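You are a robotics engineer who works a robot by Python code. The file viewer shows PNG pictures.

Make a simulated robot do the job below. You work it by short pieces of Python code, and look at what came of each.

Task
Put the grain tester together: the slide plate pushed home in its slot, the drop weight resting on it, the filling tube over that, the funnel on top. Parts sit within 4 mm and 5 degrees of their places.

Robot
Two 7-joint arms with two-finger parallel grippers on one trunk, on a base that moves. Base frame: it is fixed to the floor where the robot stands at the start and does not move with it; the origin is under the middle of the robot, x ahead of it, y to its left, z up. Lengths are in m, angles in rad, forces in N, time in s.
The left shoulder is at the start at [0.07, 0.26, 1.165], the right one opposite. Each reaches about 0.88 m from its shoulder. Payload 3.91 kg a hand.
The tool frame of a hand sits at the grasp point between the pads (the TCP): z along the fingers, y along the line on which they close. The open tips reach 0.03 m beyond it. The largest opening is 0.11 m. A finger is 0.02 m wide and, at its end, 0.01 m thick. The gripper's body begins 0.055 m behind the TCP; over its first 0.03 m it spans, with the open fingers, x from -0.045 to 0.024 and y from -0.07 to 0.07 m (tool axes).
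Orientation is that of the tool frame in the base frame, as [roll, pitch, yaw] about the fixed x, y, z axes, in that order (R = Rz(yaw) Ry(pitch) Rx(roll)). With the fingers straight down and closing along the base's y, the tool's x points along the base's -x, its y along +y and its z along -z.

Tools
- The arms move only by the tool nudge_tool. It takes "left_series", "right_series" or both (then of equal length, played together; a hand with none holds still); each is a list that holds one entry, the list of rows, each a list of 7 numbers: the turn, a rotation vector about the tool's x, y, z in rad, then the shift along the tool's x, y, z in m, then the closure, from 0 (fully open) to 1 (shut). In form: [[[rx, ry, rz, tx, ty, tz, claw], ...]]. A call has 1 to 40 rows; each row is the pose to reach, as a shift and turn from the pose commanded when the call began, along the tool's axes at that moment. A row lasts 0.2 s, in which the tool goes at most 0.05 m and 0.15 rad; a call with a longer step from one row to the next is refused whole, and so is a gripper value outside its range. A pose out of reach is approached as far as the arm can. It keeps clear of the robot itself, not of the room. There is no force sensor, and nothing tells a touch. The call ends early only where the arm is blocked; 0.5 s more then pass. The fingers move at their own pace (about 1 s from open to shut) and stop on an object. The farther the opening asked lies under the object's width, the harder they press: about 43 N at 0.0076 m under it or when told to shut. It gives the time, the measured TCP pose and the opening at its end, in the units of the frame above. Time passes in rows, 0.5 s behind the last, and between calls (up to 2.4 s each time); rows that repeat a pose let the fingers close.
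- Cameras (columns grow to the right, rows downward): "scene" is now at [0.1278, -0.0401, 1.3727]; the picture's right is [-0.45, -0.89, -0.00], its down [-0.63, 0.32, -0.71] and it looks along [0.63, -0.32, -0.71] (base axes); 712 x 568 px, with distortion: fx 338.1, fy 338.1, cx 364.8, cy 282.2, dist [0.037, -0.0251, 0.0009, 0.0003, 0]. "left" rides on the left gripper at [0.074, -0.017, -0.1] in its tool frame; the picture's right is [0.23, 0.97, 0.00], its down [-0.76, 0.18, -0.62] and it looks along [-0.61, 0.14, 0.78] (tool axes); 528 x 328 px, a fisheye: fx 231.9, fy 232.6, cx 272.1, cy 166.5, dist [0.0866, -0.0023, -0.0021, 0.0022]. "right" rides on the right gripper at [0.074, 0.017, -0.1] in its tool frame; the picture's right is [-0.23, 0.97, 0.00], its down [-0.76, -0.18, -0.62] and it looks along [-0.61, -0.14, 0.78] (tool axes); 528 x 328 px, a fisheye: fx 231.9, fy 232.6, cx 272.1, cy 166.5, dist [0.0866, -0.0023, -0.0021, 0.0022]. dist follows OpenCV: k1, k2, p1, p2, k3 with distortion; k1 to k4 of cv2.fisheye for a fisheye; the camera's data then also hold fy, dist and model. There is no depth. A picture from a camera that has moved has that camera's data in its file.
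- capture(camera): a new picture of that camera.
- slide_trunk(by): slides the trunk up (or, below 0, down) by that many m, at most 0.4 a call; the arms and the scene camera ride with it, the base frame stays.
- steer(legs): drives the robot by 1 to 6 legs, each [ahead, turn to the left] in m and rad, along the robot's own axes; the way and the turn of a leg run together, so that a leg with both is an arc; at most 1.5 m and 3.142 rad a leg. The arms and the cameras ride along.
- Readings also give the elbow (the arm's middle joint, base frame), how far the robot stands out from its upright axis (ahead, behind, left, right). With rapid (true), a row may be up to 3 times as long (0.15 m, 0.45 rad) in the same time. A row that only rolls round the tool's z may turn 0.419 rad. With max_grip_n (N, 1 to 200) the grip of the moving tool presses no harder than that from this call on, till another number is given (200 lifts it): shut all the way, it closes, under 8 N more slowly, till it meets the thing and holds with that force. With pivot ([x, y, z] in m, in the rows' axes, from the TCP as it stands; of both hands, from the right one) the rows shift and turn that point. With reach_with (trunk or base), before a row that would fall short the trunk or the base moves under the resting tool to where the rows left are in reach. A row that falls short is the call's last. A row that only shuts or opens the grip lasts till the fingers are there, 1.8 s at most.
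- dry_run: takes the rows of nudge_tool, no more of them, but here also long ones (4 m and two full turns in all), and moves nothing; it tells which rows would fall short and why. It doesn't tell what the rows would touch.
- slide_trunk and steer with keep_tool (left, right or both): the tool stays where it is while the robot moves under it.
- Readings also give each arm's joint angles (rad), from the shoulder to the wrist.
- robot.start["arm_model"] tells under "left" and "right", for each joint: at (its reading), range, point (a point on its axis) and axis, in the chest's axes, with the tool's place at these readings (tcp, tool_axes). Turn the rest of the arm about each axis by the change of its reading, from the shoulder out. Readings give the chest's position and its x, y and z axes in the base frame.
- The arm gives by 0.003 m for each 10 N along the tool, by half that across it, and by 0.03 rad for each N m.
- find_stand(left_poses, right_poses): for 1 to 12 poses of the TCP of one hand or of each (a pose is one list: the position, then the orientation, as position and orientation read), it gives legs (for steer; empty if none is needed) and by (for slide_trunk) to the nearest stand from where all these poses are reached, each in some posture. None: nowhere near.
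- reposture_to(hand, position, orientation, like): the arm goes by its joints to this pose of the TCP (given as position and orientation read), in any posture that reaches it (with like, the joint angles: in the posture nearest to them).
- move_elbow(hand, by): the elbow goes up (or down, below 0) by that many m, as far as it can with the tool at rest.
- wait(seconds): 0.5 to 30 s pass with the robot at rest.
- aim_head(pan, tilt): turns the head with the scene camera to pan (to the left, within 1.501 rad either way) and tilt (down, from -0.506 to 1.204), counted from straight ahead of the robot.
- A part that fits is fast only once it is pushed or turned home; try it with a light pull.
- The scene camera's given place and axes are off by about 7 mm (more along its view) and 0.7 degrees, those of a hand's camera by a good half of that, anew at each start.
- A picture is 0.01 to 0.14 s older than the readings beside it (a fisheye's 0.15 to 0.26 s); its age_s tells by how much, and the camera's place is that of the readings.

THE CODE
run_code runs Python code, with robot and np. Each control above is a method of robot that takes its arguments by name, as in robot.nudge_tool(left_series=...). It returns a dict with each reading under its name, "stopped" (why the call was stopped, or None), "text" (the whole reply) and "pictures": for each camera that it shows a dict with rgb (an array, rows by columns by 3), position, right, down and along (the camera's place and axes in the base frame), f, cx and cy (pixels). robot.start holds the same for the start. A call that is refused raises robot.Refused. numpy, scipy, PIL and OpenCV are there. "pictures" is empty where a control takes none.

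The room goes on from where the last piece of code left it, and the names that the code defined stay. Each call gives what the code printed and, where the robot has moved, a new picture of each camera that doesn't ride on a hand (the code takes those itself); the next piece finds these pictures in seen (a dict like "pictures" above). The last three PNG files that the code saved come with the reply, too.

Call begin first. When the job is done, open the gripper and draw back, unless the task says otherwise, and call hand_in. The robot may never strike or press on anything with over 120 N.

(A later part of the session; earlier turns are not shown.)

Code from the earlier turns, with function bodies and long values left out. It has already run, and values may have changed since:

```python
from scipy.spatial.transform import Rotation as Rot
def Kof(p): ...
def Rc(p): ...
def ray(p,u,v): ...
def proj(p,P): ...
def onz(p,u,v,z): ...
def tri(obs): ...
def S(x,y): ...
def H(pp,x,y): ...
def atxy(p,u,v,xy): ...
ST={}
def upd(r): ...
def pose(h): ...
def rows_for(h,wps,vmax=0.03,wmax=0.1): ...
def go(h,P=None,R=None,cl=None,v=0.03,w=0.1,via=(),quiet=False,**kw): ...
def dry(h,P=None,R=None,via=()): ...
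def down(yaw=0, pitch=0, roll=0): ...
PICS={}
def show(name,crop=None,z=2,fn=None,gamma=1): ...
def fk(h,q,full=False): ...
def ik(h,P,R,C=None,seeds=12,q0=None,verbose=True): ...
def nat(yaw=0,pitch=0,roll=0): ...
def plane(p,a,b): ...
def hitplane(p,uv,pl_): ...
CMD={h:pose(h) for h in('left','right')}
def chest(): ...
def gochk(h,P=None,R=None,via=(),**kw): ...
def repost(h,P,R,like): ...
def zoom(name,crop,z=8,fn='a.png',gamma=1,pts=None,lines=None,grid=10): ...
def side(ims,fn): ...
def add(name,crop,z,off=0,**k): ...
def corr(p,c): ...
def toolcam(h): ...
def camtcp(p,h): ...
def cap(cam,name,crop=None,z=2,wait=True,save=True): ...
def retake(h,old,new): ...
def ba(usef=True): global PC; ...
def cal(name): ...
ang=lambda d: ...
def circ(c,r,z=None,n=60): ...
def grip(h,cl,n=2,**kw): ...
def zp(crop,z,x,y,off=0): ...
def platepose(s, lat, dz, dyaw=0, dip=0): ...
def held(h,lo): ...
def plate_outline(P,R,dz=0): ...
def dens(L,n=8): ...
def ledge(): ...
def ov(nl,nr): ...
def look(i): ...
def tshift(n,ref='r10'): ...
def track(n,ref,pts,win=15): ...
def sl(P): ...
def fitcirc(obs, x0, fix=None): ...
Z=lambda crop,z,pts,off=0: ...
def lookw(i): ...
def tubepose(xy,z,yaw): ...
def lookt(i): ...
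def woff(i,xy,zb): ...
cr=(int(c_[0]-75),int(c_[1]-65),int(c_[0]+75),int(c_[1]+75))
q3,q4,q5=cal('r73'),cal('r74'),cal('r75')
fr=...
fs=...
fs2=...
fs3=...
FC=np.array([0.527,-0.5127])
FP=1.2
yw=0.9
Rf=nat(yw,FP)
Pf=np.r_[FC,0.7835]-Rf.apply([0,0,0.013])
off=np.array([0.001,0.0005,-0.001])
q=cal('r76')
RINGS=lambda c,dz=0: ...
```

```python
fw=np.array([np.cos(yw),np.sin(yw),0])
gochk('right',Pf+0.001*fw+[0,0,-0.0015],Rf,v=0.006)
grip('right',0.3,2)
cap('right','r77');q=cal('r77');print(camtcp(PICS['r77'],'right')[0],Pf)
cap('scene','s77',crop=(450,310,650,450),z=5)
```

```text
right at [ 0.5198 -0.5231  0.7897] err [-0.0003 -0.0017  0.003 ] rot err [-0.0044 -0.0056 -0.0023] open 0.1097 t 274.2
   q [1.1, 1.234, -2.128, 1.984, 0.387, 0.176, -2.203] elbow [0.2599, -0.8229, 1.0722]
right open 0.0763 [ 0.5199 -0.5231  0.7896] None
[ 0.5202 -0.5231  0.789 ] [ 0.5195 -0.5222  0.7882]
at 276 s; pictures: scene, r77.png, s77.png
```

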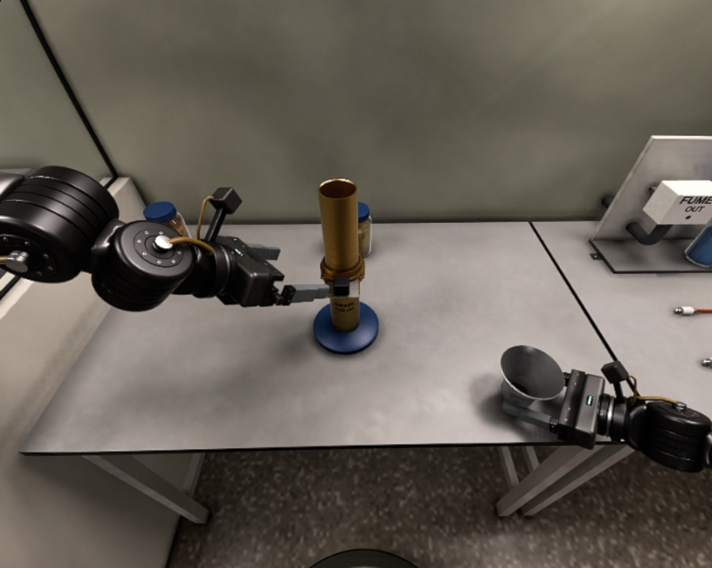

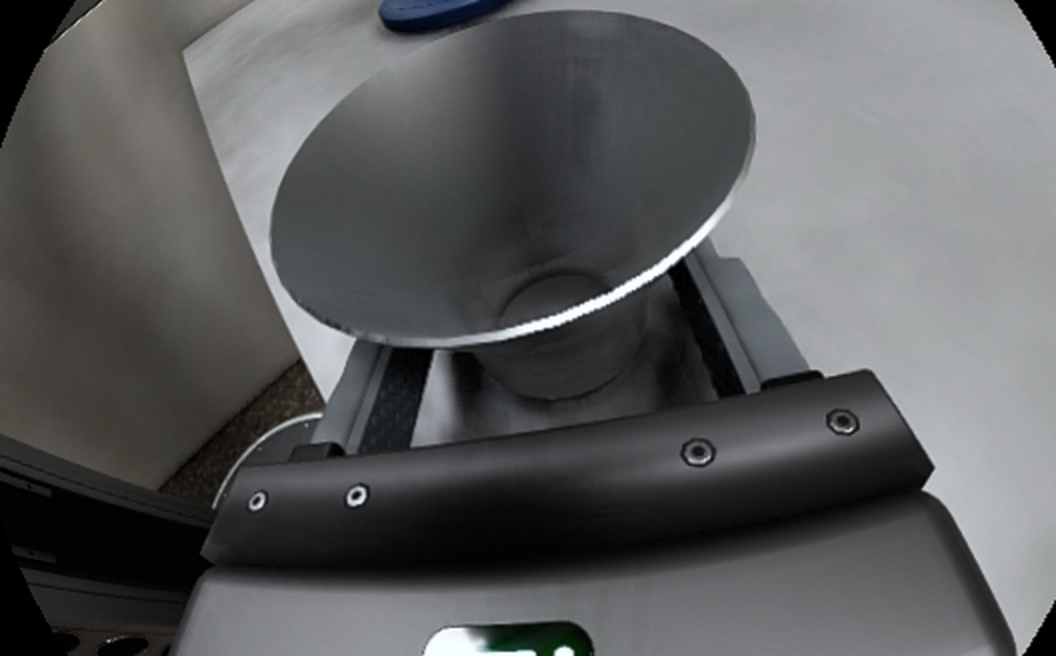

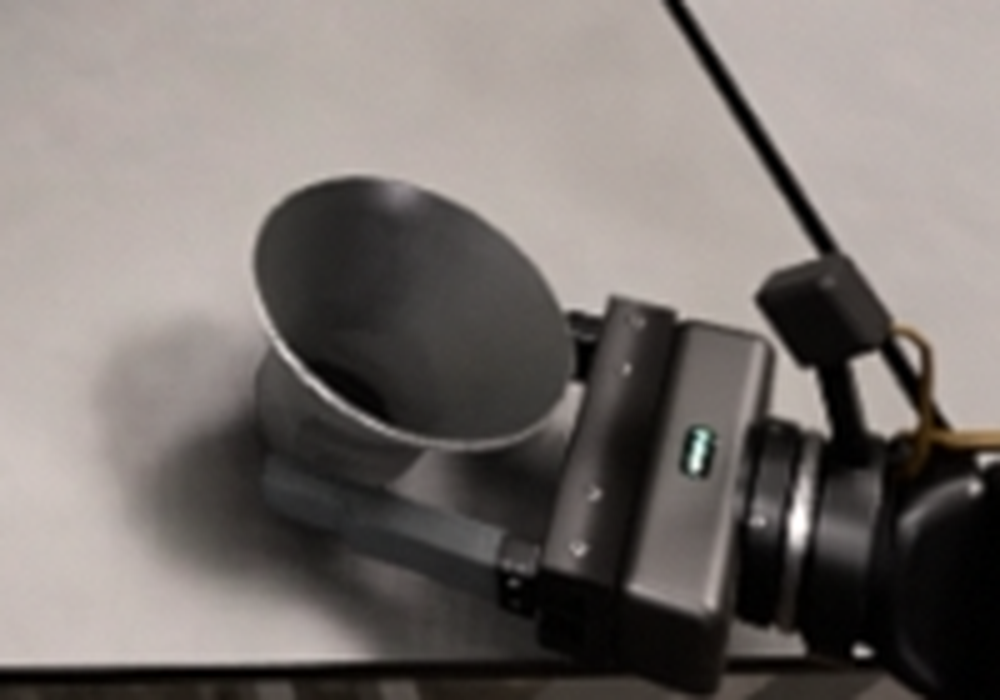

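```python
grip('right',0.42,2)
grip('right',1.0,3)
cap('right','r78',save=False);zoom('r78',(125,0,390,230),4,'a.png',gamma=.6)
P0=CMD['right'][0].copy()
go('right',P0+[0,0,0.012],v=0.004)
upd(robot.wait(seconds=2))
go('right',P0+[0.02,0.015,0.035],v=0.008)
cap('right','r79',save=False);zoom('r79',(125,0,390,230),4,'b.png',gamma=.6)
print(camtcp(PICS['r78'],'right')[0],ST['right_opening'])
```

```text
right open 0.0637 [ 0.52   -0.5233  0.7894] None
right open 0.0556 [ 0.5193 -0.5233  0.7898] None
right at [ 0.5188 -0.521   0.8   ] err [-0.0013  0.0004  0.0013] rot err [-0.     -0.0049 -0.0059] open 0.0556 t 279.7
right at [ 0.5396 -0.5066  0.8217] err [-0.0005 -0.0002 -0.    ] rot err [-0.001  -0.0045 -0.0058] open 0.0556 t 283.2
[ 0.5184 -0.524   0.7881] 0.0556
at 284 s; pictures: scene, a.png, b.png
```

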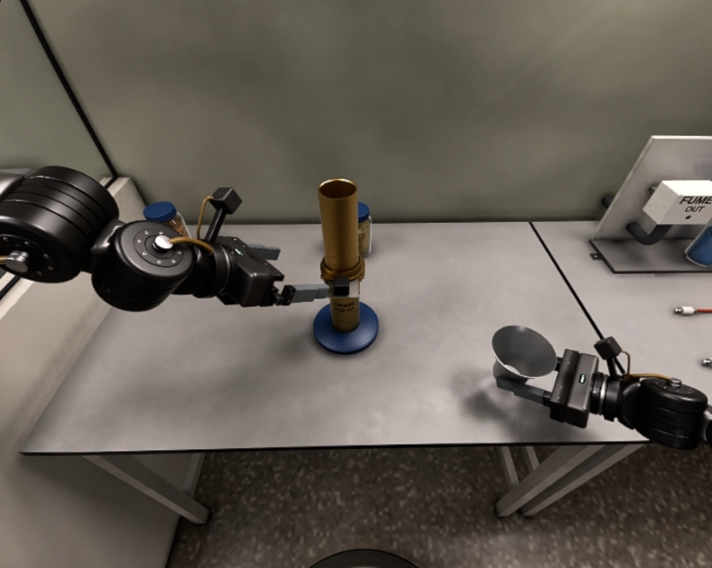

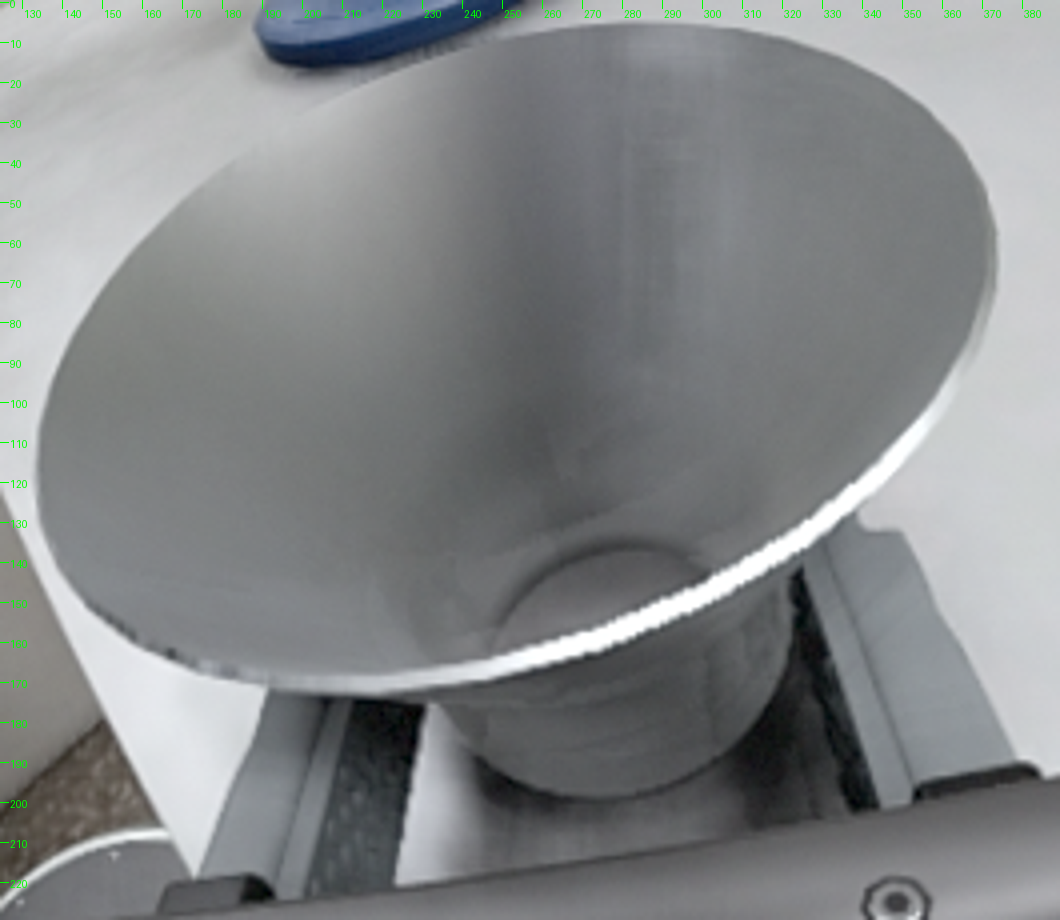

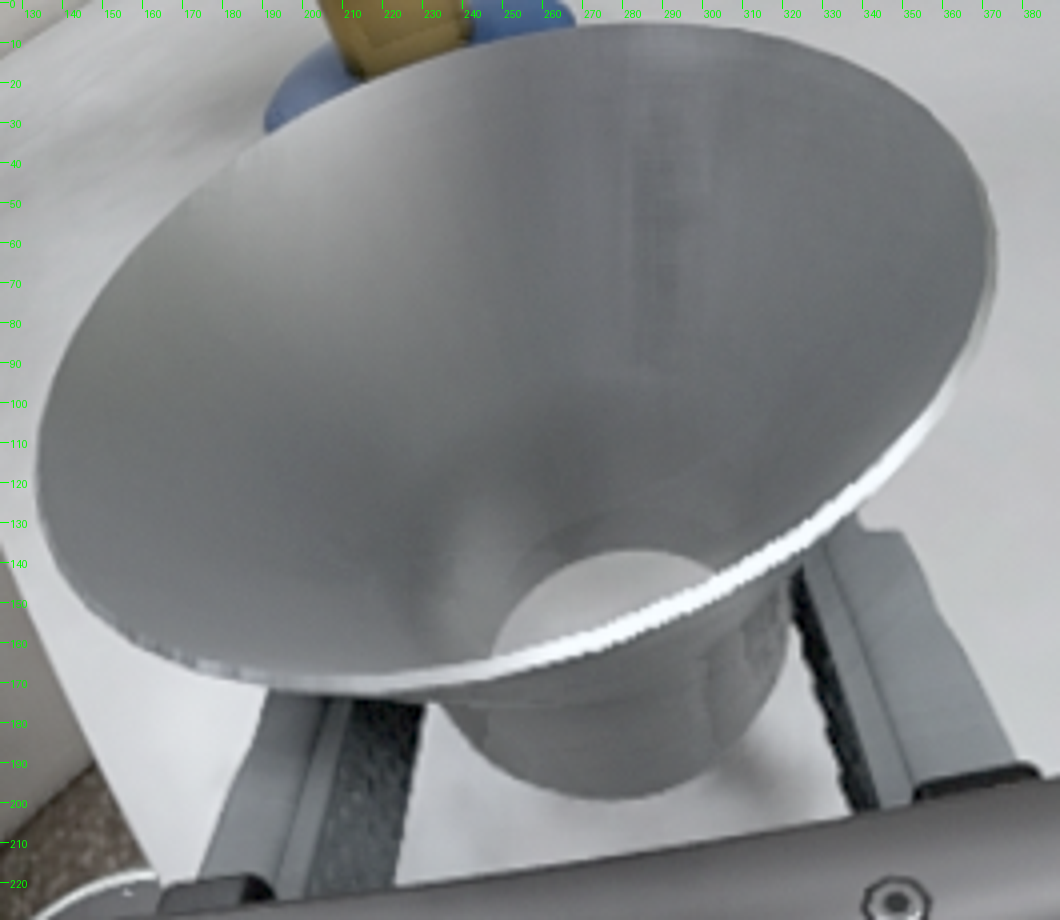

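```python
q=cal('r78');Pc,Rr=camtcp(PICS['r78'],'right')
f1=fitcirc([(q,Z((125,0),4,[(36,480),(100,295),(270,130),(500,38),(660,21),(850,62),(960,150),(998,255),(950,410),(800,552),(600,648),(350,694),(150,660)]))],[.527,-.5127,.843,.0495],fix={3:0.0495})
f2=fitcirc([(q,Z((125,0),4,[(440,708),(480,760),(540,791),(610,800),(690,775),(760,710),(790,625)]))],[.527,-.5127,.7695,.028],fix={2:.7695})
f3=fitcirc([(q,Z((125,0),4,[(492,650),(520,600),(570,563),(635,549),(700,561)]))],[.527,-.5127,.7575,.024],fix={2:.7575})
FT=Rr.inv().apply(np.r_[np.mean([f1[:2],f2[:2],f3[:2]],0),0.7575]-Pc);RF0=Rr;print(FT)
tt=fitcirc([(cal('r71'),Z((185,70),4,[(713,325),(985,58),(1261,320),(790,137),(1182,137),(790,515),(1182,513)],660)),
   (cal('r72'),Z((0,0),2,[(464,172),(540,97),(615,170),(540,246),(486,119),(593,118),(486,225),(593,224)]))],[.705,-.209,1.091,.029])
r=upd(robot.slide_trunk(by=0.1));CMD={h:pose(h) for h in('left','right')};print(r['stopped'],CMD['left'][0],CMD['right'][0],ST['right_opening'])
gochk('left',[0.625,-0.115,1.085],nat(-0.85,1.2),v=0.01,w=0.06)
cap('left','l80')
```

```text
[ 0.5282 -0.512   0.8426  0.0495] rms 0.63
[ 0.528  -0.5109  0.7695  0.0293] rms 0.32
[ 0.5284 -0.5112  0.7575  0.0242] rms 0.15
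[-0.0228 -0.0004  0.026 ]
[ 0.7059 -0.2076  1.0866  0.0304] rms 1.36
None [ 0.6362 -0.1236  1.1   ] [ 0.5392 -0.5063  0.9228] 0.0556
left at [ 0.6237 -0.1167  1.0857] err [-0.0013 -0.0017  0.0007] rot err [0.0014 0.0015 0.0024] open 0.1098 t 287.0
   q [1.492, 0.942, -1.843, 2.395, -0.058, -0.714, -1.62] elbow [0.4827, 0.3188, 1.2281]
at 287 s; pictures: scene, l80.png
```

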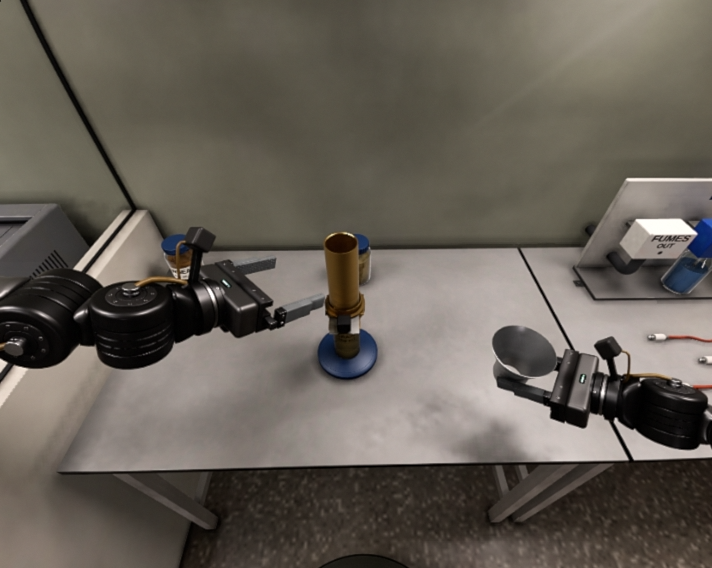

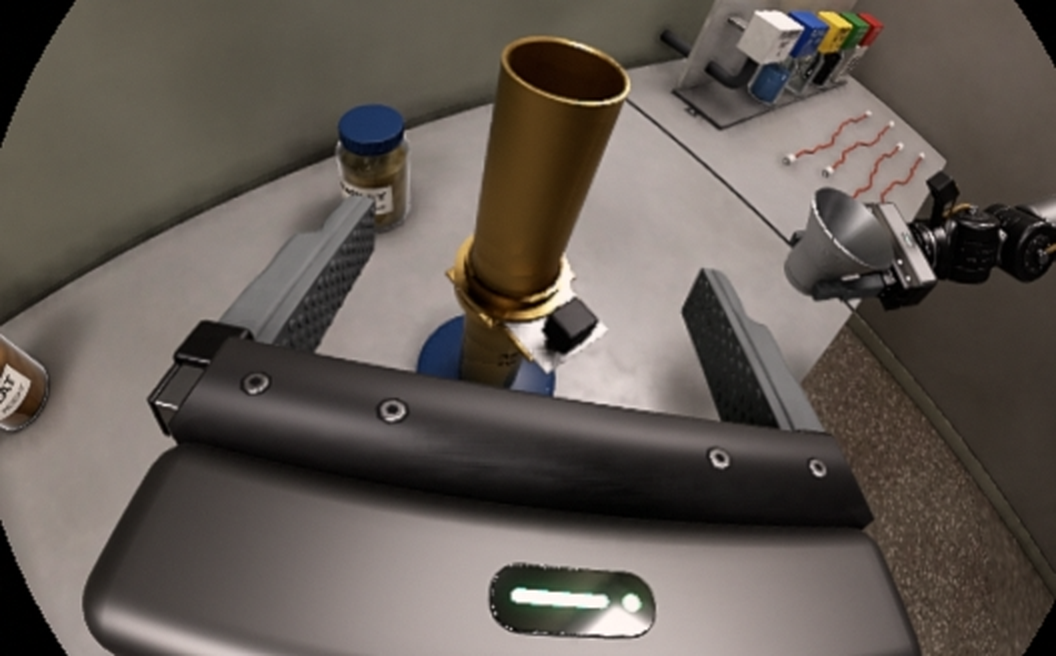

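```python
grip('left',0.8,2)
cap('left','l81',save=False)
zoom('l81',(235,0,330,75),10,'c.png',gamma=.8)
def funpose(xy,z,yaw=1.1):
    R=Rot.from_euler('z',yaw-0.9)*Rf
    return np.r_[xy,z]-R.apply(FT),R
FX=np.array([0.7052,-0.2085])
for xyz,y_ in[([0.60,-0.46,1.0],1.0),([0.65,-0.36,1.115],1.1),([FX[0],FX[1],1.115],1.1)]:
    P,R=funpose(xyz[:2],xyz[2],y_);gochk('right',P,R,v=0.012);held('right',0.05)
P,R=funpose(FX,1.099);gochk('right',P,R,v=0.004)
def lookf(i):
    cap('left','l%d'%i,save=False);cap('right','r%d'%i,save=False,wait=False)
    Pc,Rr=camtcp(PICS['r%d'%i],'right');b=Pc+Rr.apply(FT);ax=(Rr*RF0.inv()).apply([0,0,1]);print('foot',b,'axis',ax)
    zoom('r%d'%i,(215,120,345,230),8,'a.png',gamma=.7)
    zoom('l%d'%i,(235,0,335,85),10,'b.png',gamma=.8)
    return b
b=lookf(82)
```

```text
left open 0.0227 [ 0.6228 -0.1169  1.0854] None
right at [ 0.5914 -0.4743  1.0294] err [-0.0003 -0.0006 -0.0013] rot err [ 0.0028  0.0006 -0.0018] open 0.0556 t 291.7
   q [1.428, 1.215, -1.901, 2.112, -0.038, 0.11, -1.913] elbow [0.2896, -0.8214, 1.2204]
right at [ 0.6424 -0.3732  1.1465] err [-0.0007  0.0012  0.0008] rot err [-0.0028  0.0033 -0.0017] open 0.0556 t 295.0
   q [1.662, 0.949, -1.78, 2.08, -0.23, 0.049, -1.611] elbow [0.3808, -0.777, 1.2801]
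right at [ 0.6977 -0.2229  1.1443] err [-0.0006  0.     -0.0014] rot err [-0.0008  0.0027 -0.0028] open 0.0556 t 298.3
   q [1.625, 0.518, -1.73, 1.861, -0.237, -0.14, -1.506] elbow [0.491, -0.6563, 1.2753]
right at [ 0.6975 -0.2219  1.1305] err [-0.0008  0.001   0.0008] rot err [-0.0021  0.0025 -0.0017] open 0.0556 t 300.0
   q [1.595, 0.518, -1.737, 1.857, -0.22, -0.148, -1.536] elbow [0.4929, -0.6583, 1.2636]
foot [ 0.7042 -0.2083  1.1003] axis [0.0067 0.0005 1.    ]
at 300 s; pictures: scene, c.png, a.png, b.png
```

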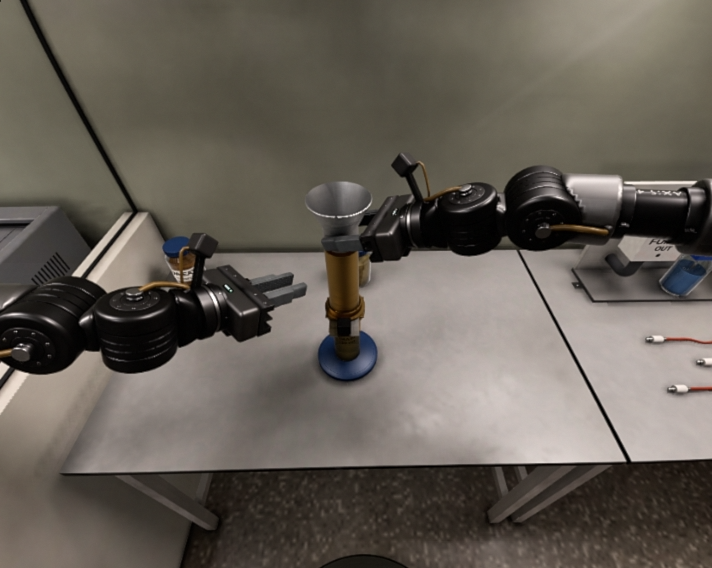

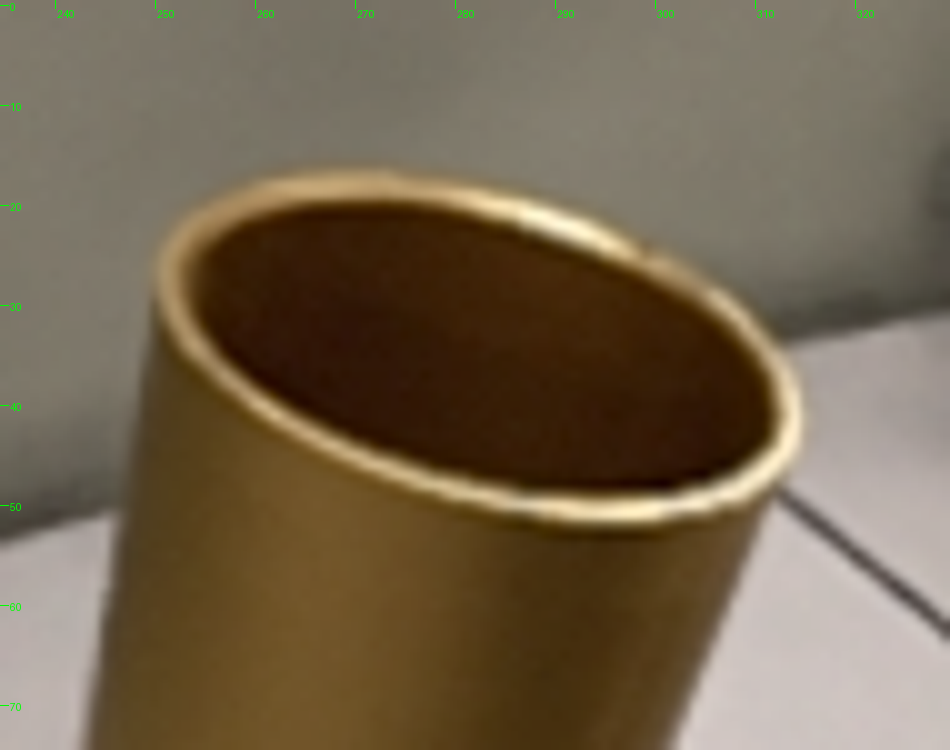

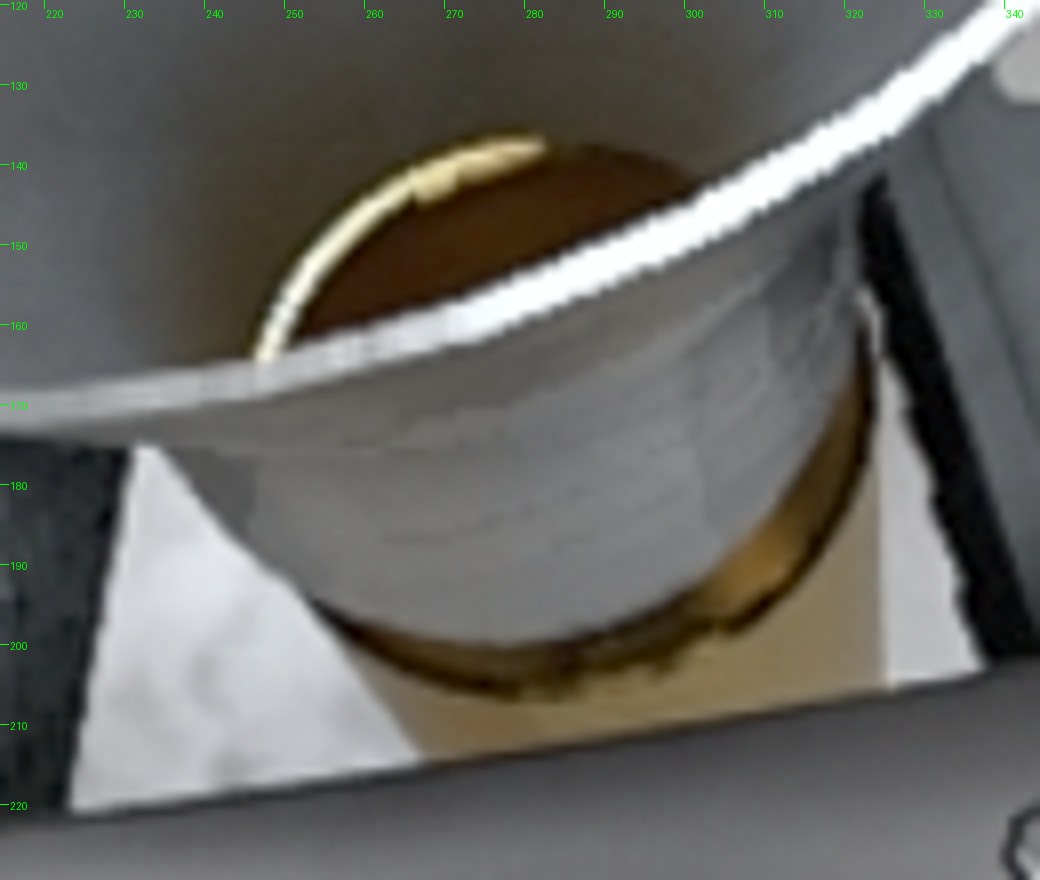

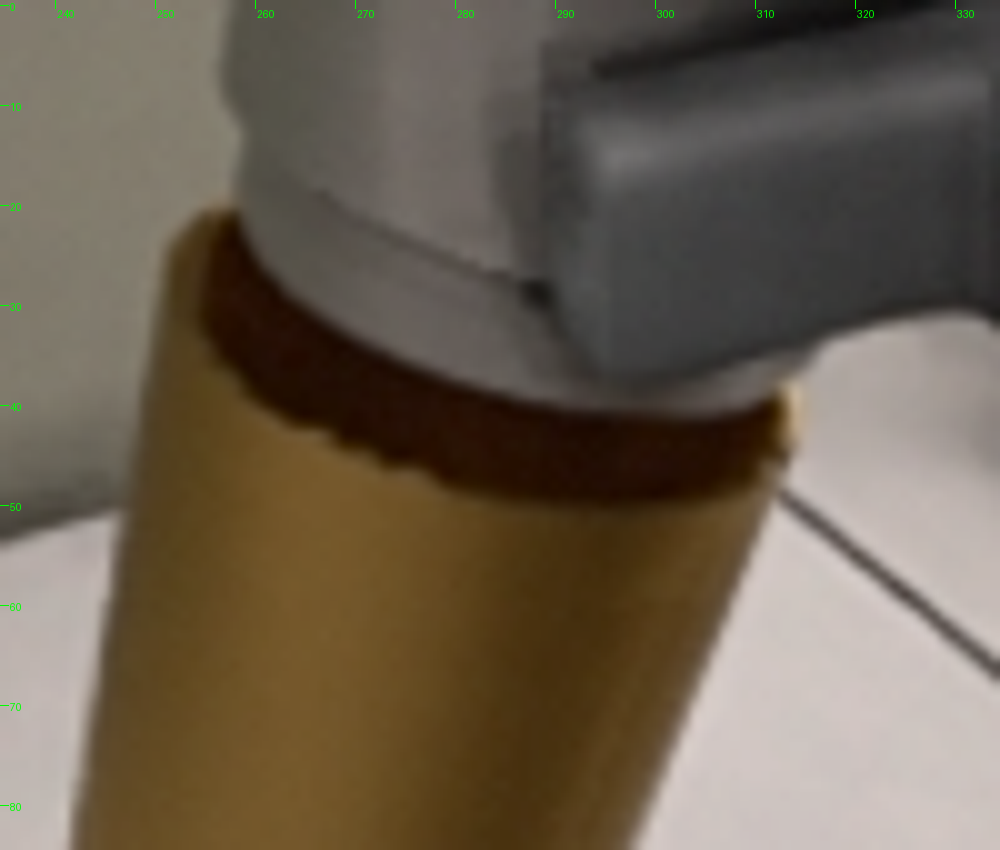

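```python
ql,qr=cal('l82'),cal('r82');CLc=(235,0);CRc=(215,120)
ZT=1.091
t_l=fitcirc([(ql,Z(CLc,10,[(200,300),(260,400),(440,480),(600,505),(740,485),(778,415),(215,245)]))],[.705,-.209,ZT,.0265],fix={2:ZT})
t_l2=fitcirc([(cal('l81'),Z(CLc,10,[(155,275),(360,168),(600,222),(760,320),(804,415),(620,527),(400,483),(230,395)]))],[.705,-.209,ZT,.029],fix={2:ZT})
s_l=fitcirc([(ql,Z(CLc,10,[(243,240),(300,305),(400,360),(520,402),(660,420),(760,405),(808,365)]))],[.705,-.209,1.1,.0255],fix={2:1.1003})
t_r=fitcirc([(qr,Z(CRc,8,[(280,360),(330,265),(400,210),(470,182),(540,158),(330,615),(420,668),(520,692),(640,665),(740,625),(820,535),(868,430)]))],[.705,-.209,ZT,.0265],fix={2:ZT})
s_r=fitcirc([(qr,Z(CRc,8,[(256,355),(310,240),(390,170),(470,142),(540,135),(620,150),(690,178)]))],[.705,-.209,1.1,.024],fix={2:1.1003})
s_r2=fitcirc([(qr,Z(CRc,8,[(240,545),(330,610),(430,640),(520,645),(620,622),(720,560),(800,455),(850,350)]))],[.705,-.209,1.112,.029],fix={2:1.1123})
def latdir(q,c):
    v=np.array(c[:2])-q['position'][:2];v/=np.linalg.norm(v);return np.array([-v[1],v[0]])
nl,nr=latdir(ql,t_l),latdir(qr,t_r)
print(nl,nr,'lat offsets mm',nl@(t_l-s_l)[:2]*1000,nl@(t_l2-s_l)[:2]*1000,nr@(t_r-s_r)[:2]*1000,nr@(t_r-s_r2)[:2]*1000)
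d=np.linalg.solve(np.array([nl,nr]),[nl@(t_l-s_l)[:2],nr@(t_r-(s_r+s_r2)/2)[:2]]);print(d*1000,(t_l-s_l)*1000,(t_r-s_r)*1000)
```

```text
[ 0.705  -0.2073  1.091   0.026 ] rms 0.34
[ 0.7065 -0.2087  1.091   0.0296] rms 0.34
[ 0.7031 -0.2062  1.1003  0.025 ] rms 0.08
[ 0.7061 -0.2077  1.091   0.0274] rms 0.6
[ 0.704  -0.2058  1.1003  0.0228] rms 0.28
[ 0.7034 -0.2109  1.1123  0.0271] rms 0.51
[0.8025 0.5966] [-0.9607  0.2776] lat offsets mm 0.9017030501805365 1.2730651178956465 -2.573523423934071 -1.7491064969645265
[ 1.9346 -1.0908] [ 1.9308 -1.0857 -9.3     1.0145] [ 2.1186 -1.9389 -9.3     4.5916]
at 300 s; pictures: none, as the robot has not moved
```

```python
FX=FX+d
P,R=funpose(FX,1.0925);go('right',P,R,v=0.002)
b=lookf(83)
```

```text
right at [ 0.6989 -0.2243  1.1226] err [-0.0013 -0.0003 -0.0006] rot err [-0.0021  0.0025 -0.0017] open 0.0556 t 301.5
foot [ 0.7049 -0.2107  1.0929] axis [0.0064 0.001  1.    ]
at 302 s; pictures: scene, a.png, b.png
```

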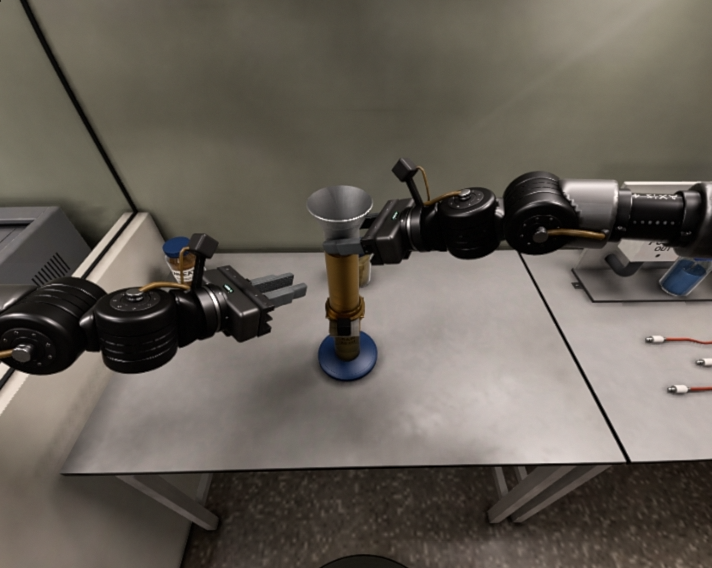

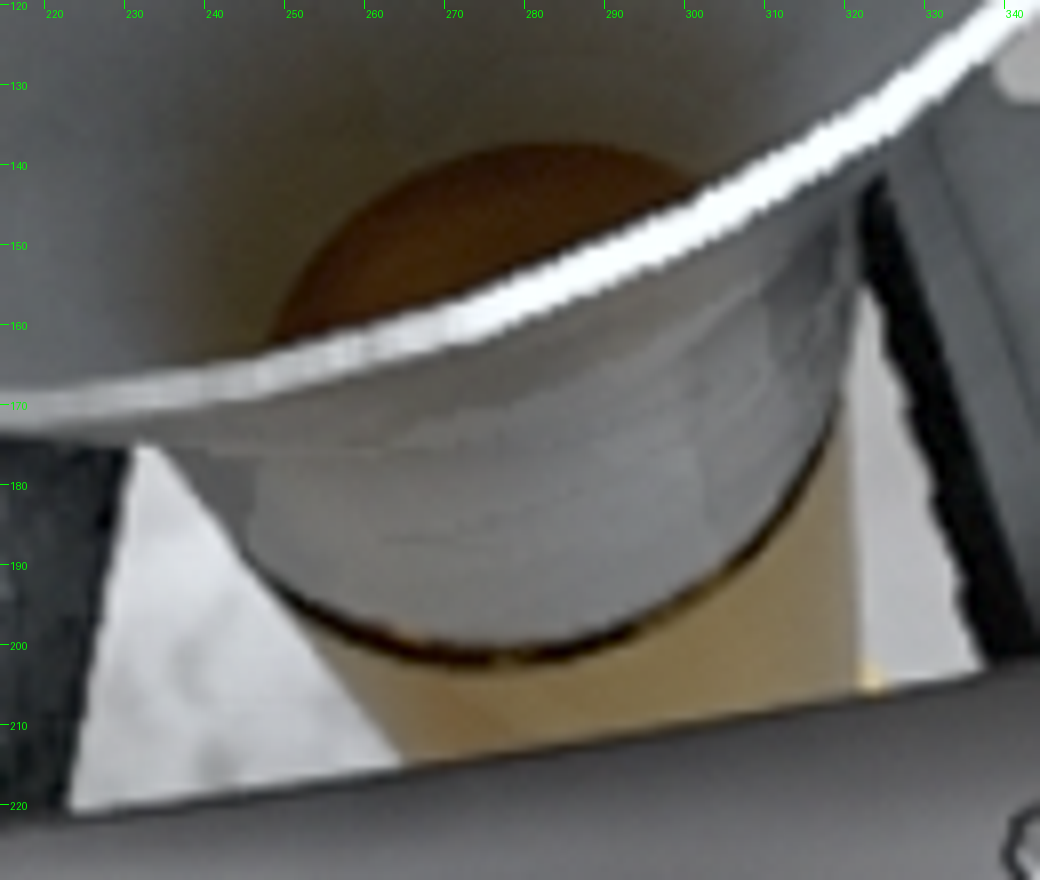

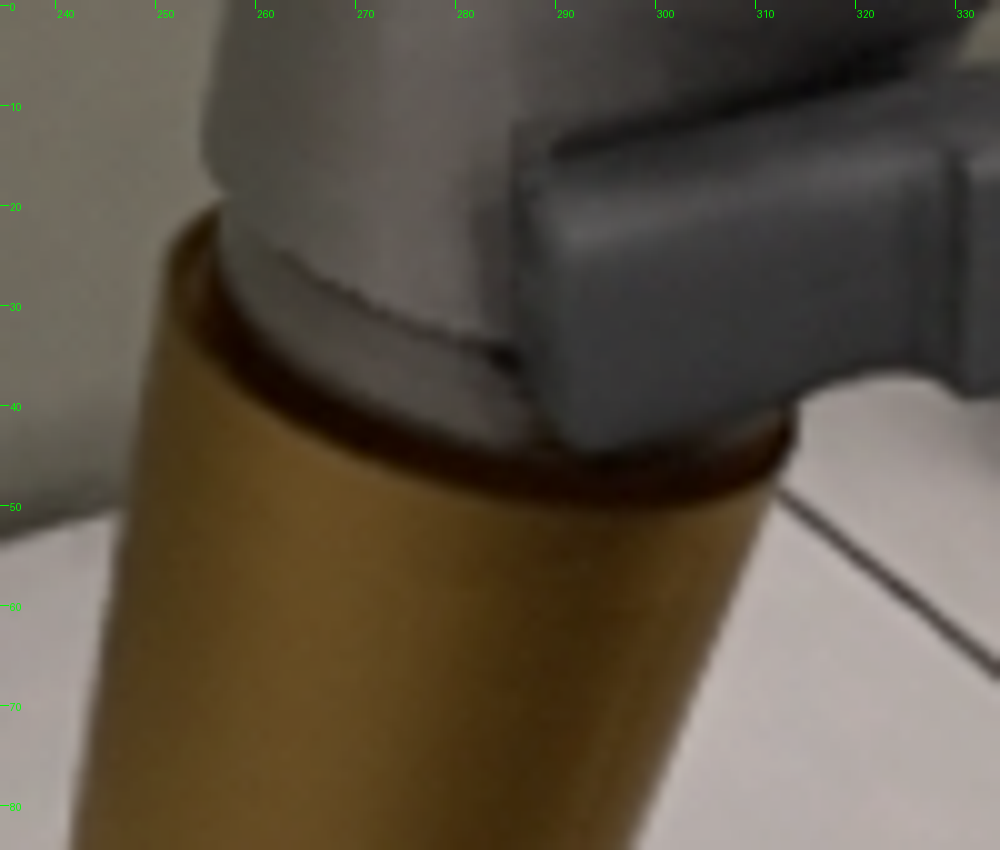

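```python
FX=FX+0.0005*nl+0.0003*nr
for i,z in enumerate([1.088,1.084,1.081,1.079,1.0775,1.076]):
    P,R=funpose(FX,z);go('right',P,R,v=0.0015,quiet=True)
    b=lookf(84+i);print('   cmd',z,'lag',round(b[2]-z,4),'finger in left cam',track('l%d'%(84+i),'l83',[[290,16]]).tolist(),'tube',track('l%d'%(84+i),'l83',[[247,51],[311,50]],11).tolist())
    if b[2]-z>0.003: break
```

```text
foot [ 0.7068 -0.2105  1.0877] axis [0.0085 0.0007 1.    ]
   cmd 1.088 lag -0.0003 finger in left cam [[-2.2, 6.04]] tube [[0.91, -0.48], [-0.38, -0.39]]
foot [ 0.7059 -0.21    1.0841] axis [0.0066 0.0008 1.    ]
   cmd 1.084 lag 0.0001 finger in left cam [[-3.23, 10.46]] tube [[0.8, -0.16], [-0.61, 3.07]]
foot [ 0.7055 -0.2095  1.0823] axis [ 0.0071 -0.0023  1.    ]
   cmd 1.081 lag 0.0013 finger in left cam [[-3.89, 11.74]] tube [[0.37, -0.18], [0.59, 0.59]]
foot [ 0.7056 -0.2076  1.0839] axis [ 0.006  -0.0094  0.9999]
   cmd 1.079 lag 0.0049 finger in left cam [[-3.63, 11.68]] tube [[0.57, -0.18], [0.62, 0.67]]
at 307 s; pictures: scene, a.png, b.png
```

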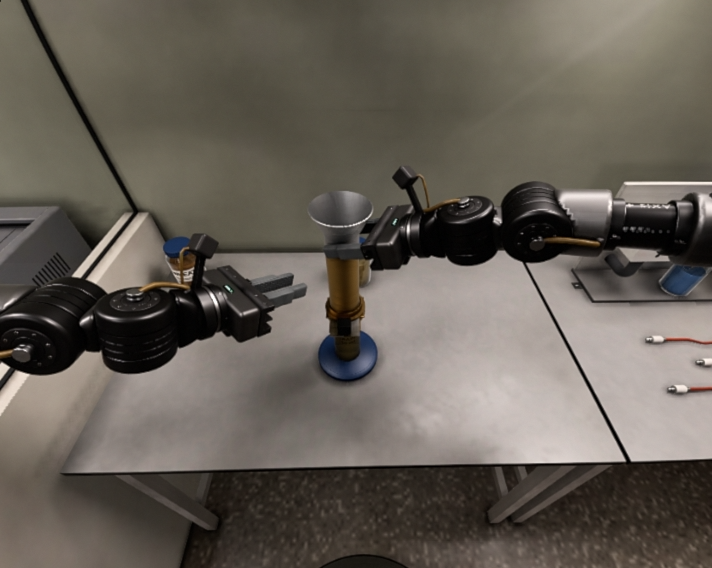

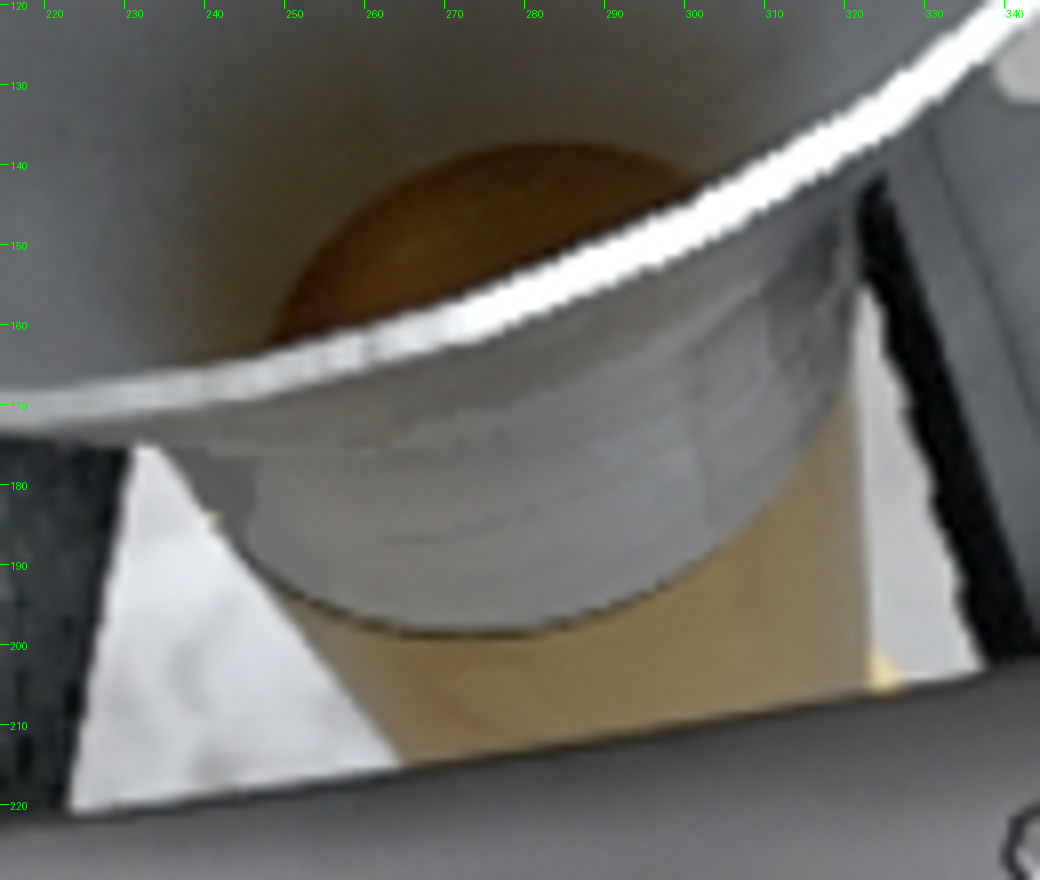

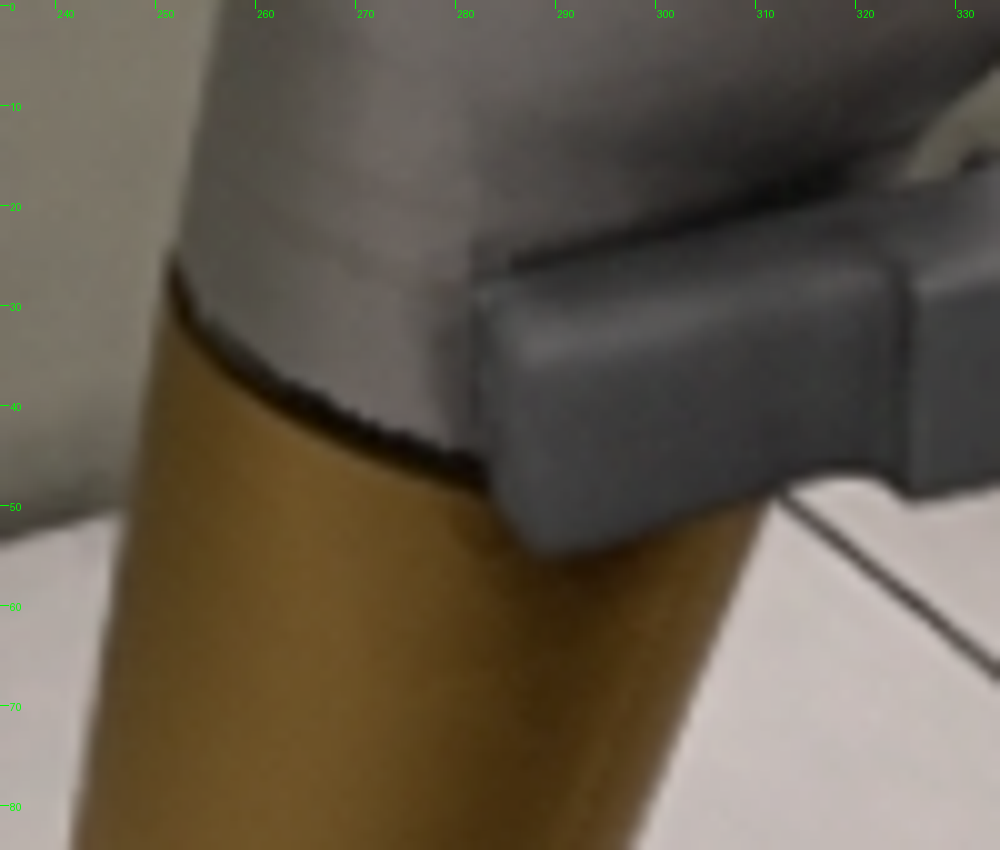

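```python
P,R=funpose(FX,1.082);go('right',P,R,v=0.0015)
b=lookf(90)
i1=zoom('l90',(235,0,335,70),7,None,gamma=.7)
grip('right',0.42,2);grip('right',0.15,2)
b=lookf(91)
side([i1,zoom('l91',(235,0,335,70),7,None,gamma=.7)],'b.png')
```

```text
right at [ 0.6985 -0.2222  1.1136] err [-0.0018  0.0014  0.0009] rot err [0.0082 0.0049 0.0001] open 0.0556 t 307.8
foot [ 0.707  -0.2086  1.0828] axis [ 0.0078 -0.007   0.9999]
right open 0.064 [ 0.7002 -0.2232  1.113 ] None
right open 0.0937 [ 0.7004 -0.223   1.1129] None
foot [ 0.7043 -0.2097  1.0814] axis [0.0019 0.0018 1.    ]
at 311 s; pictures: scene, a.png, b.png
```

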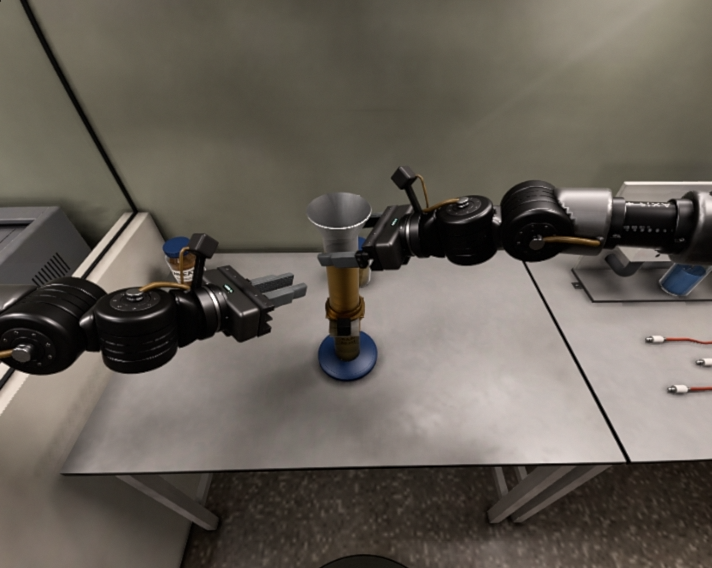

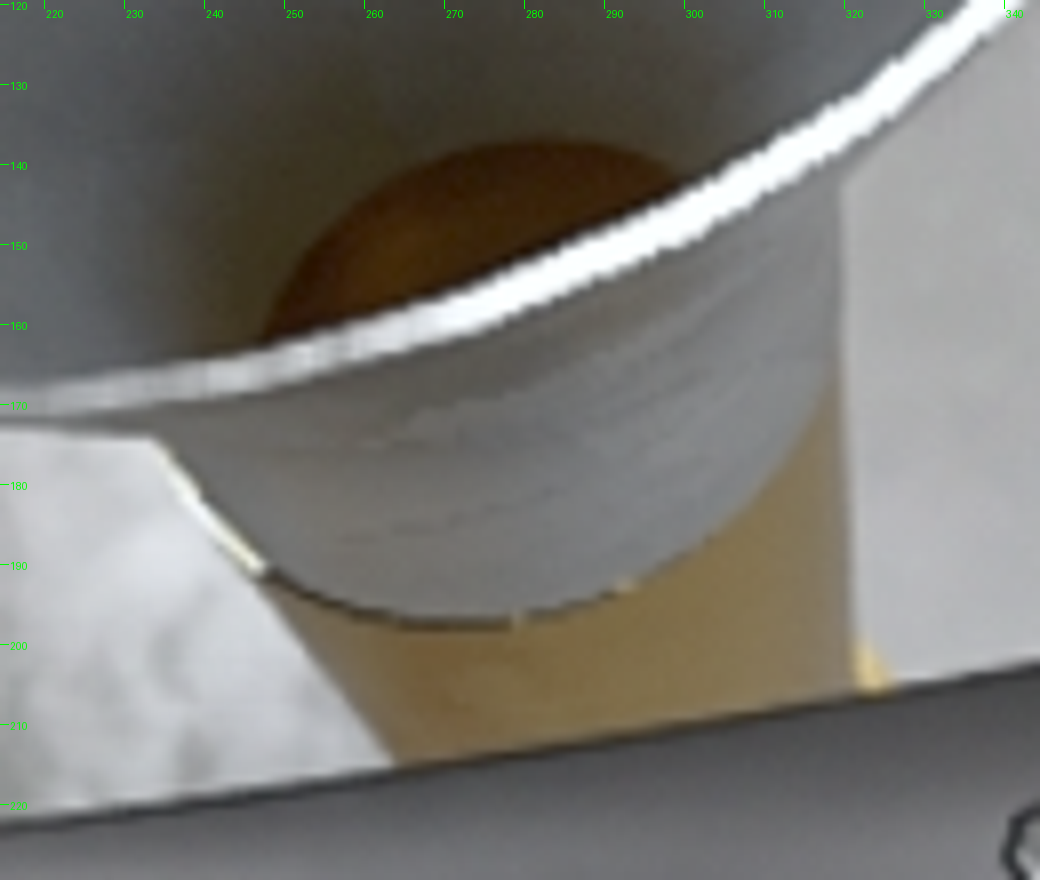

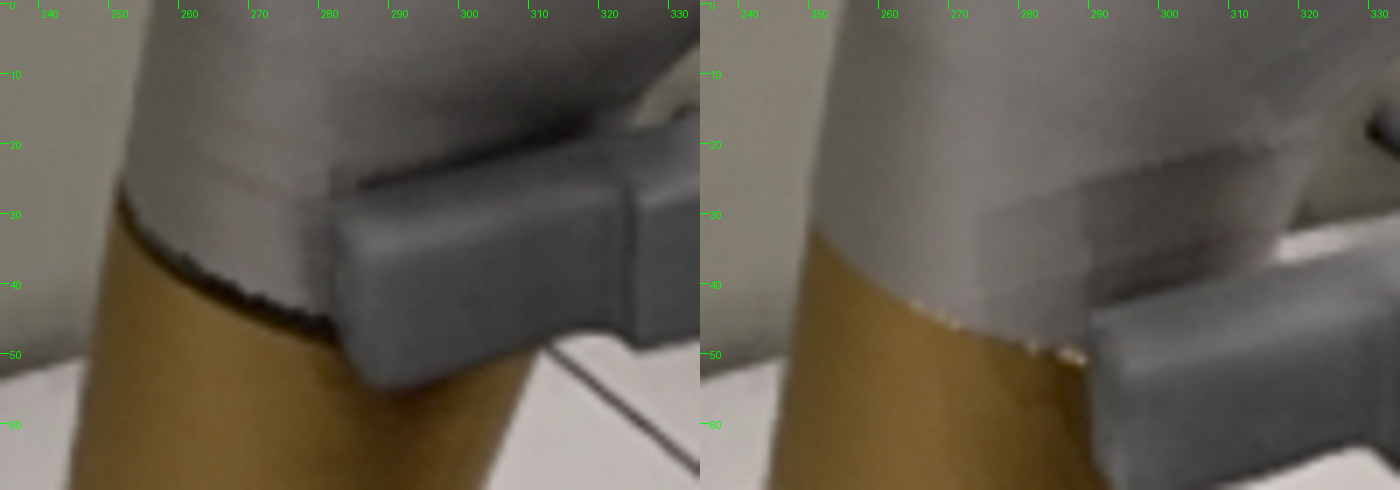

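```python
grip('right',0.0,2)
fw=np.array([np.cos(1.1),np.sin(1.1),0])
gochk('right',CMD['right'][0]-0.13*fw,v=0.01)
grip('left',0.0,2)
cap('right','r92');cap('left','l92',wait=False)
cap('scene','s92',crop=(270,170,430,400),z=4,wait=False)
```

```text
right open 0.1095 [ 0.7006 -0.2229  1.1127] None
right at [ 0.6414 -0.34    1.112 ] err [ 0.     -0.0005 -0.0007] rot err [-0.0028 -0.0033 -0.0018] open 0.1095 t 315.2
   q [1.585, 0.867, -1.794, 2.087, -0.178, -0.061, -1.656] elbow [0.4104, -0.7581, 1.2569]
left open 0.11 [ 0.6241 -0.116   1.0857] None
at 317 s; pictures: scene, r92.png, l92.png, s92.png
```

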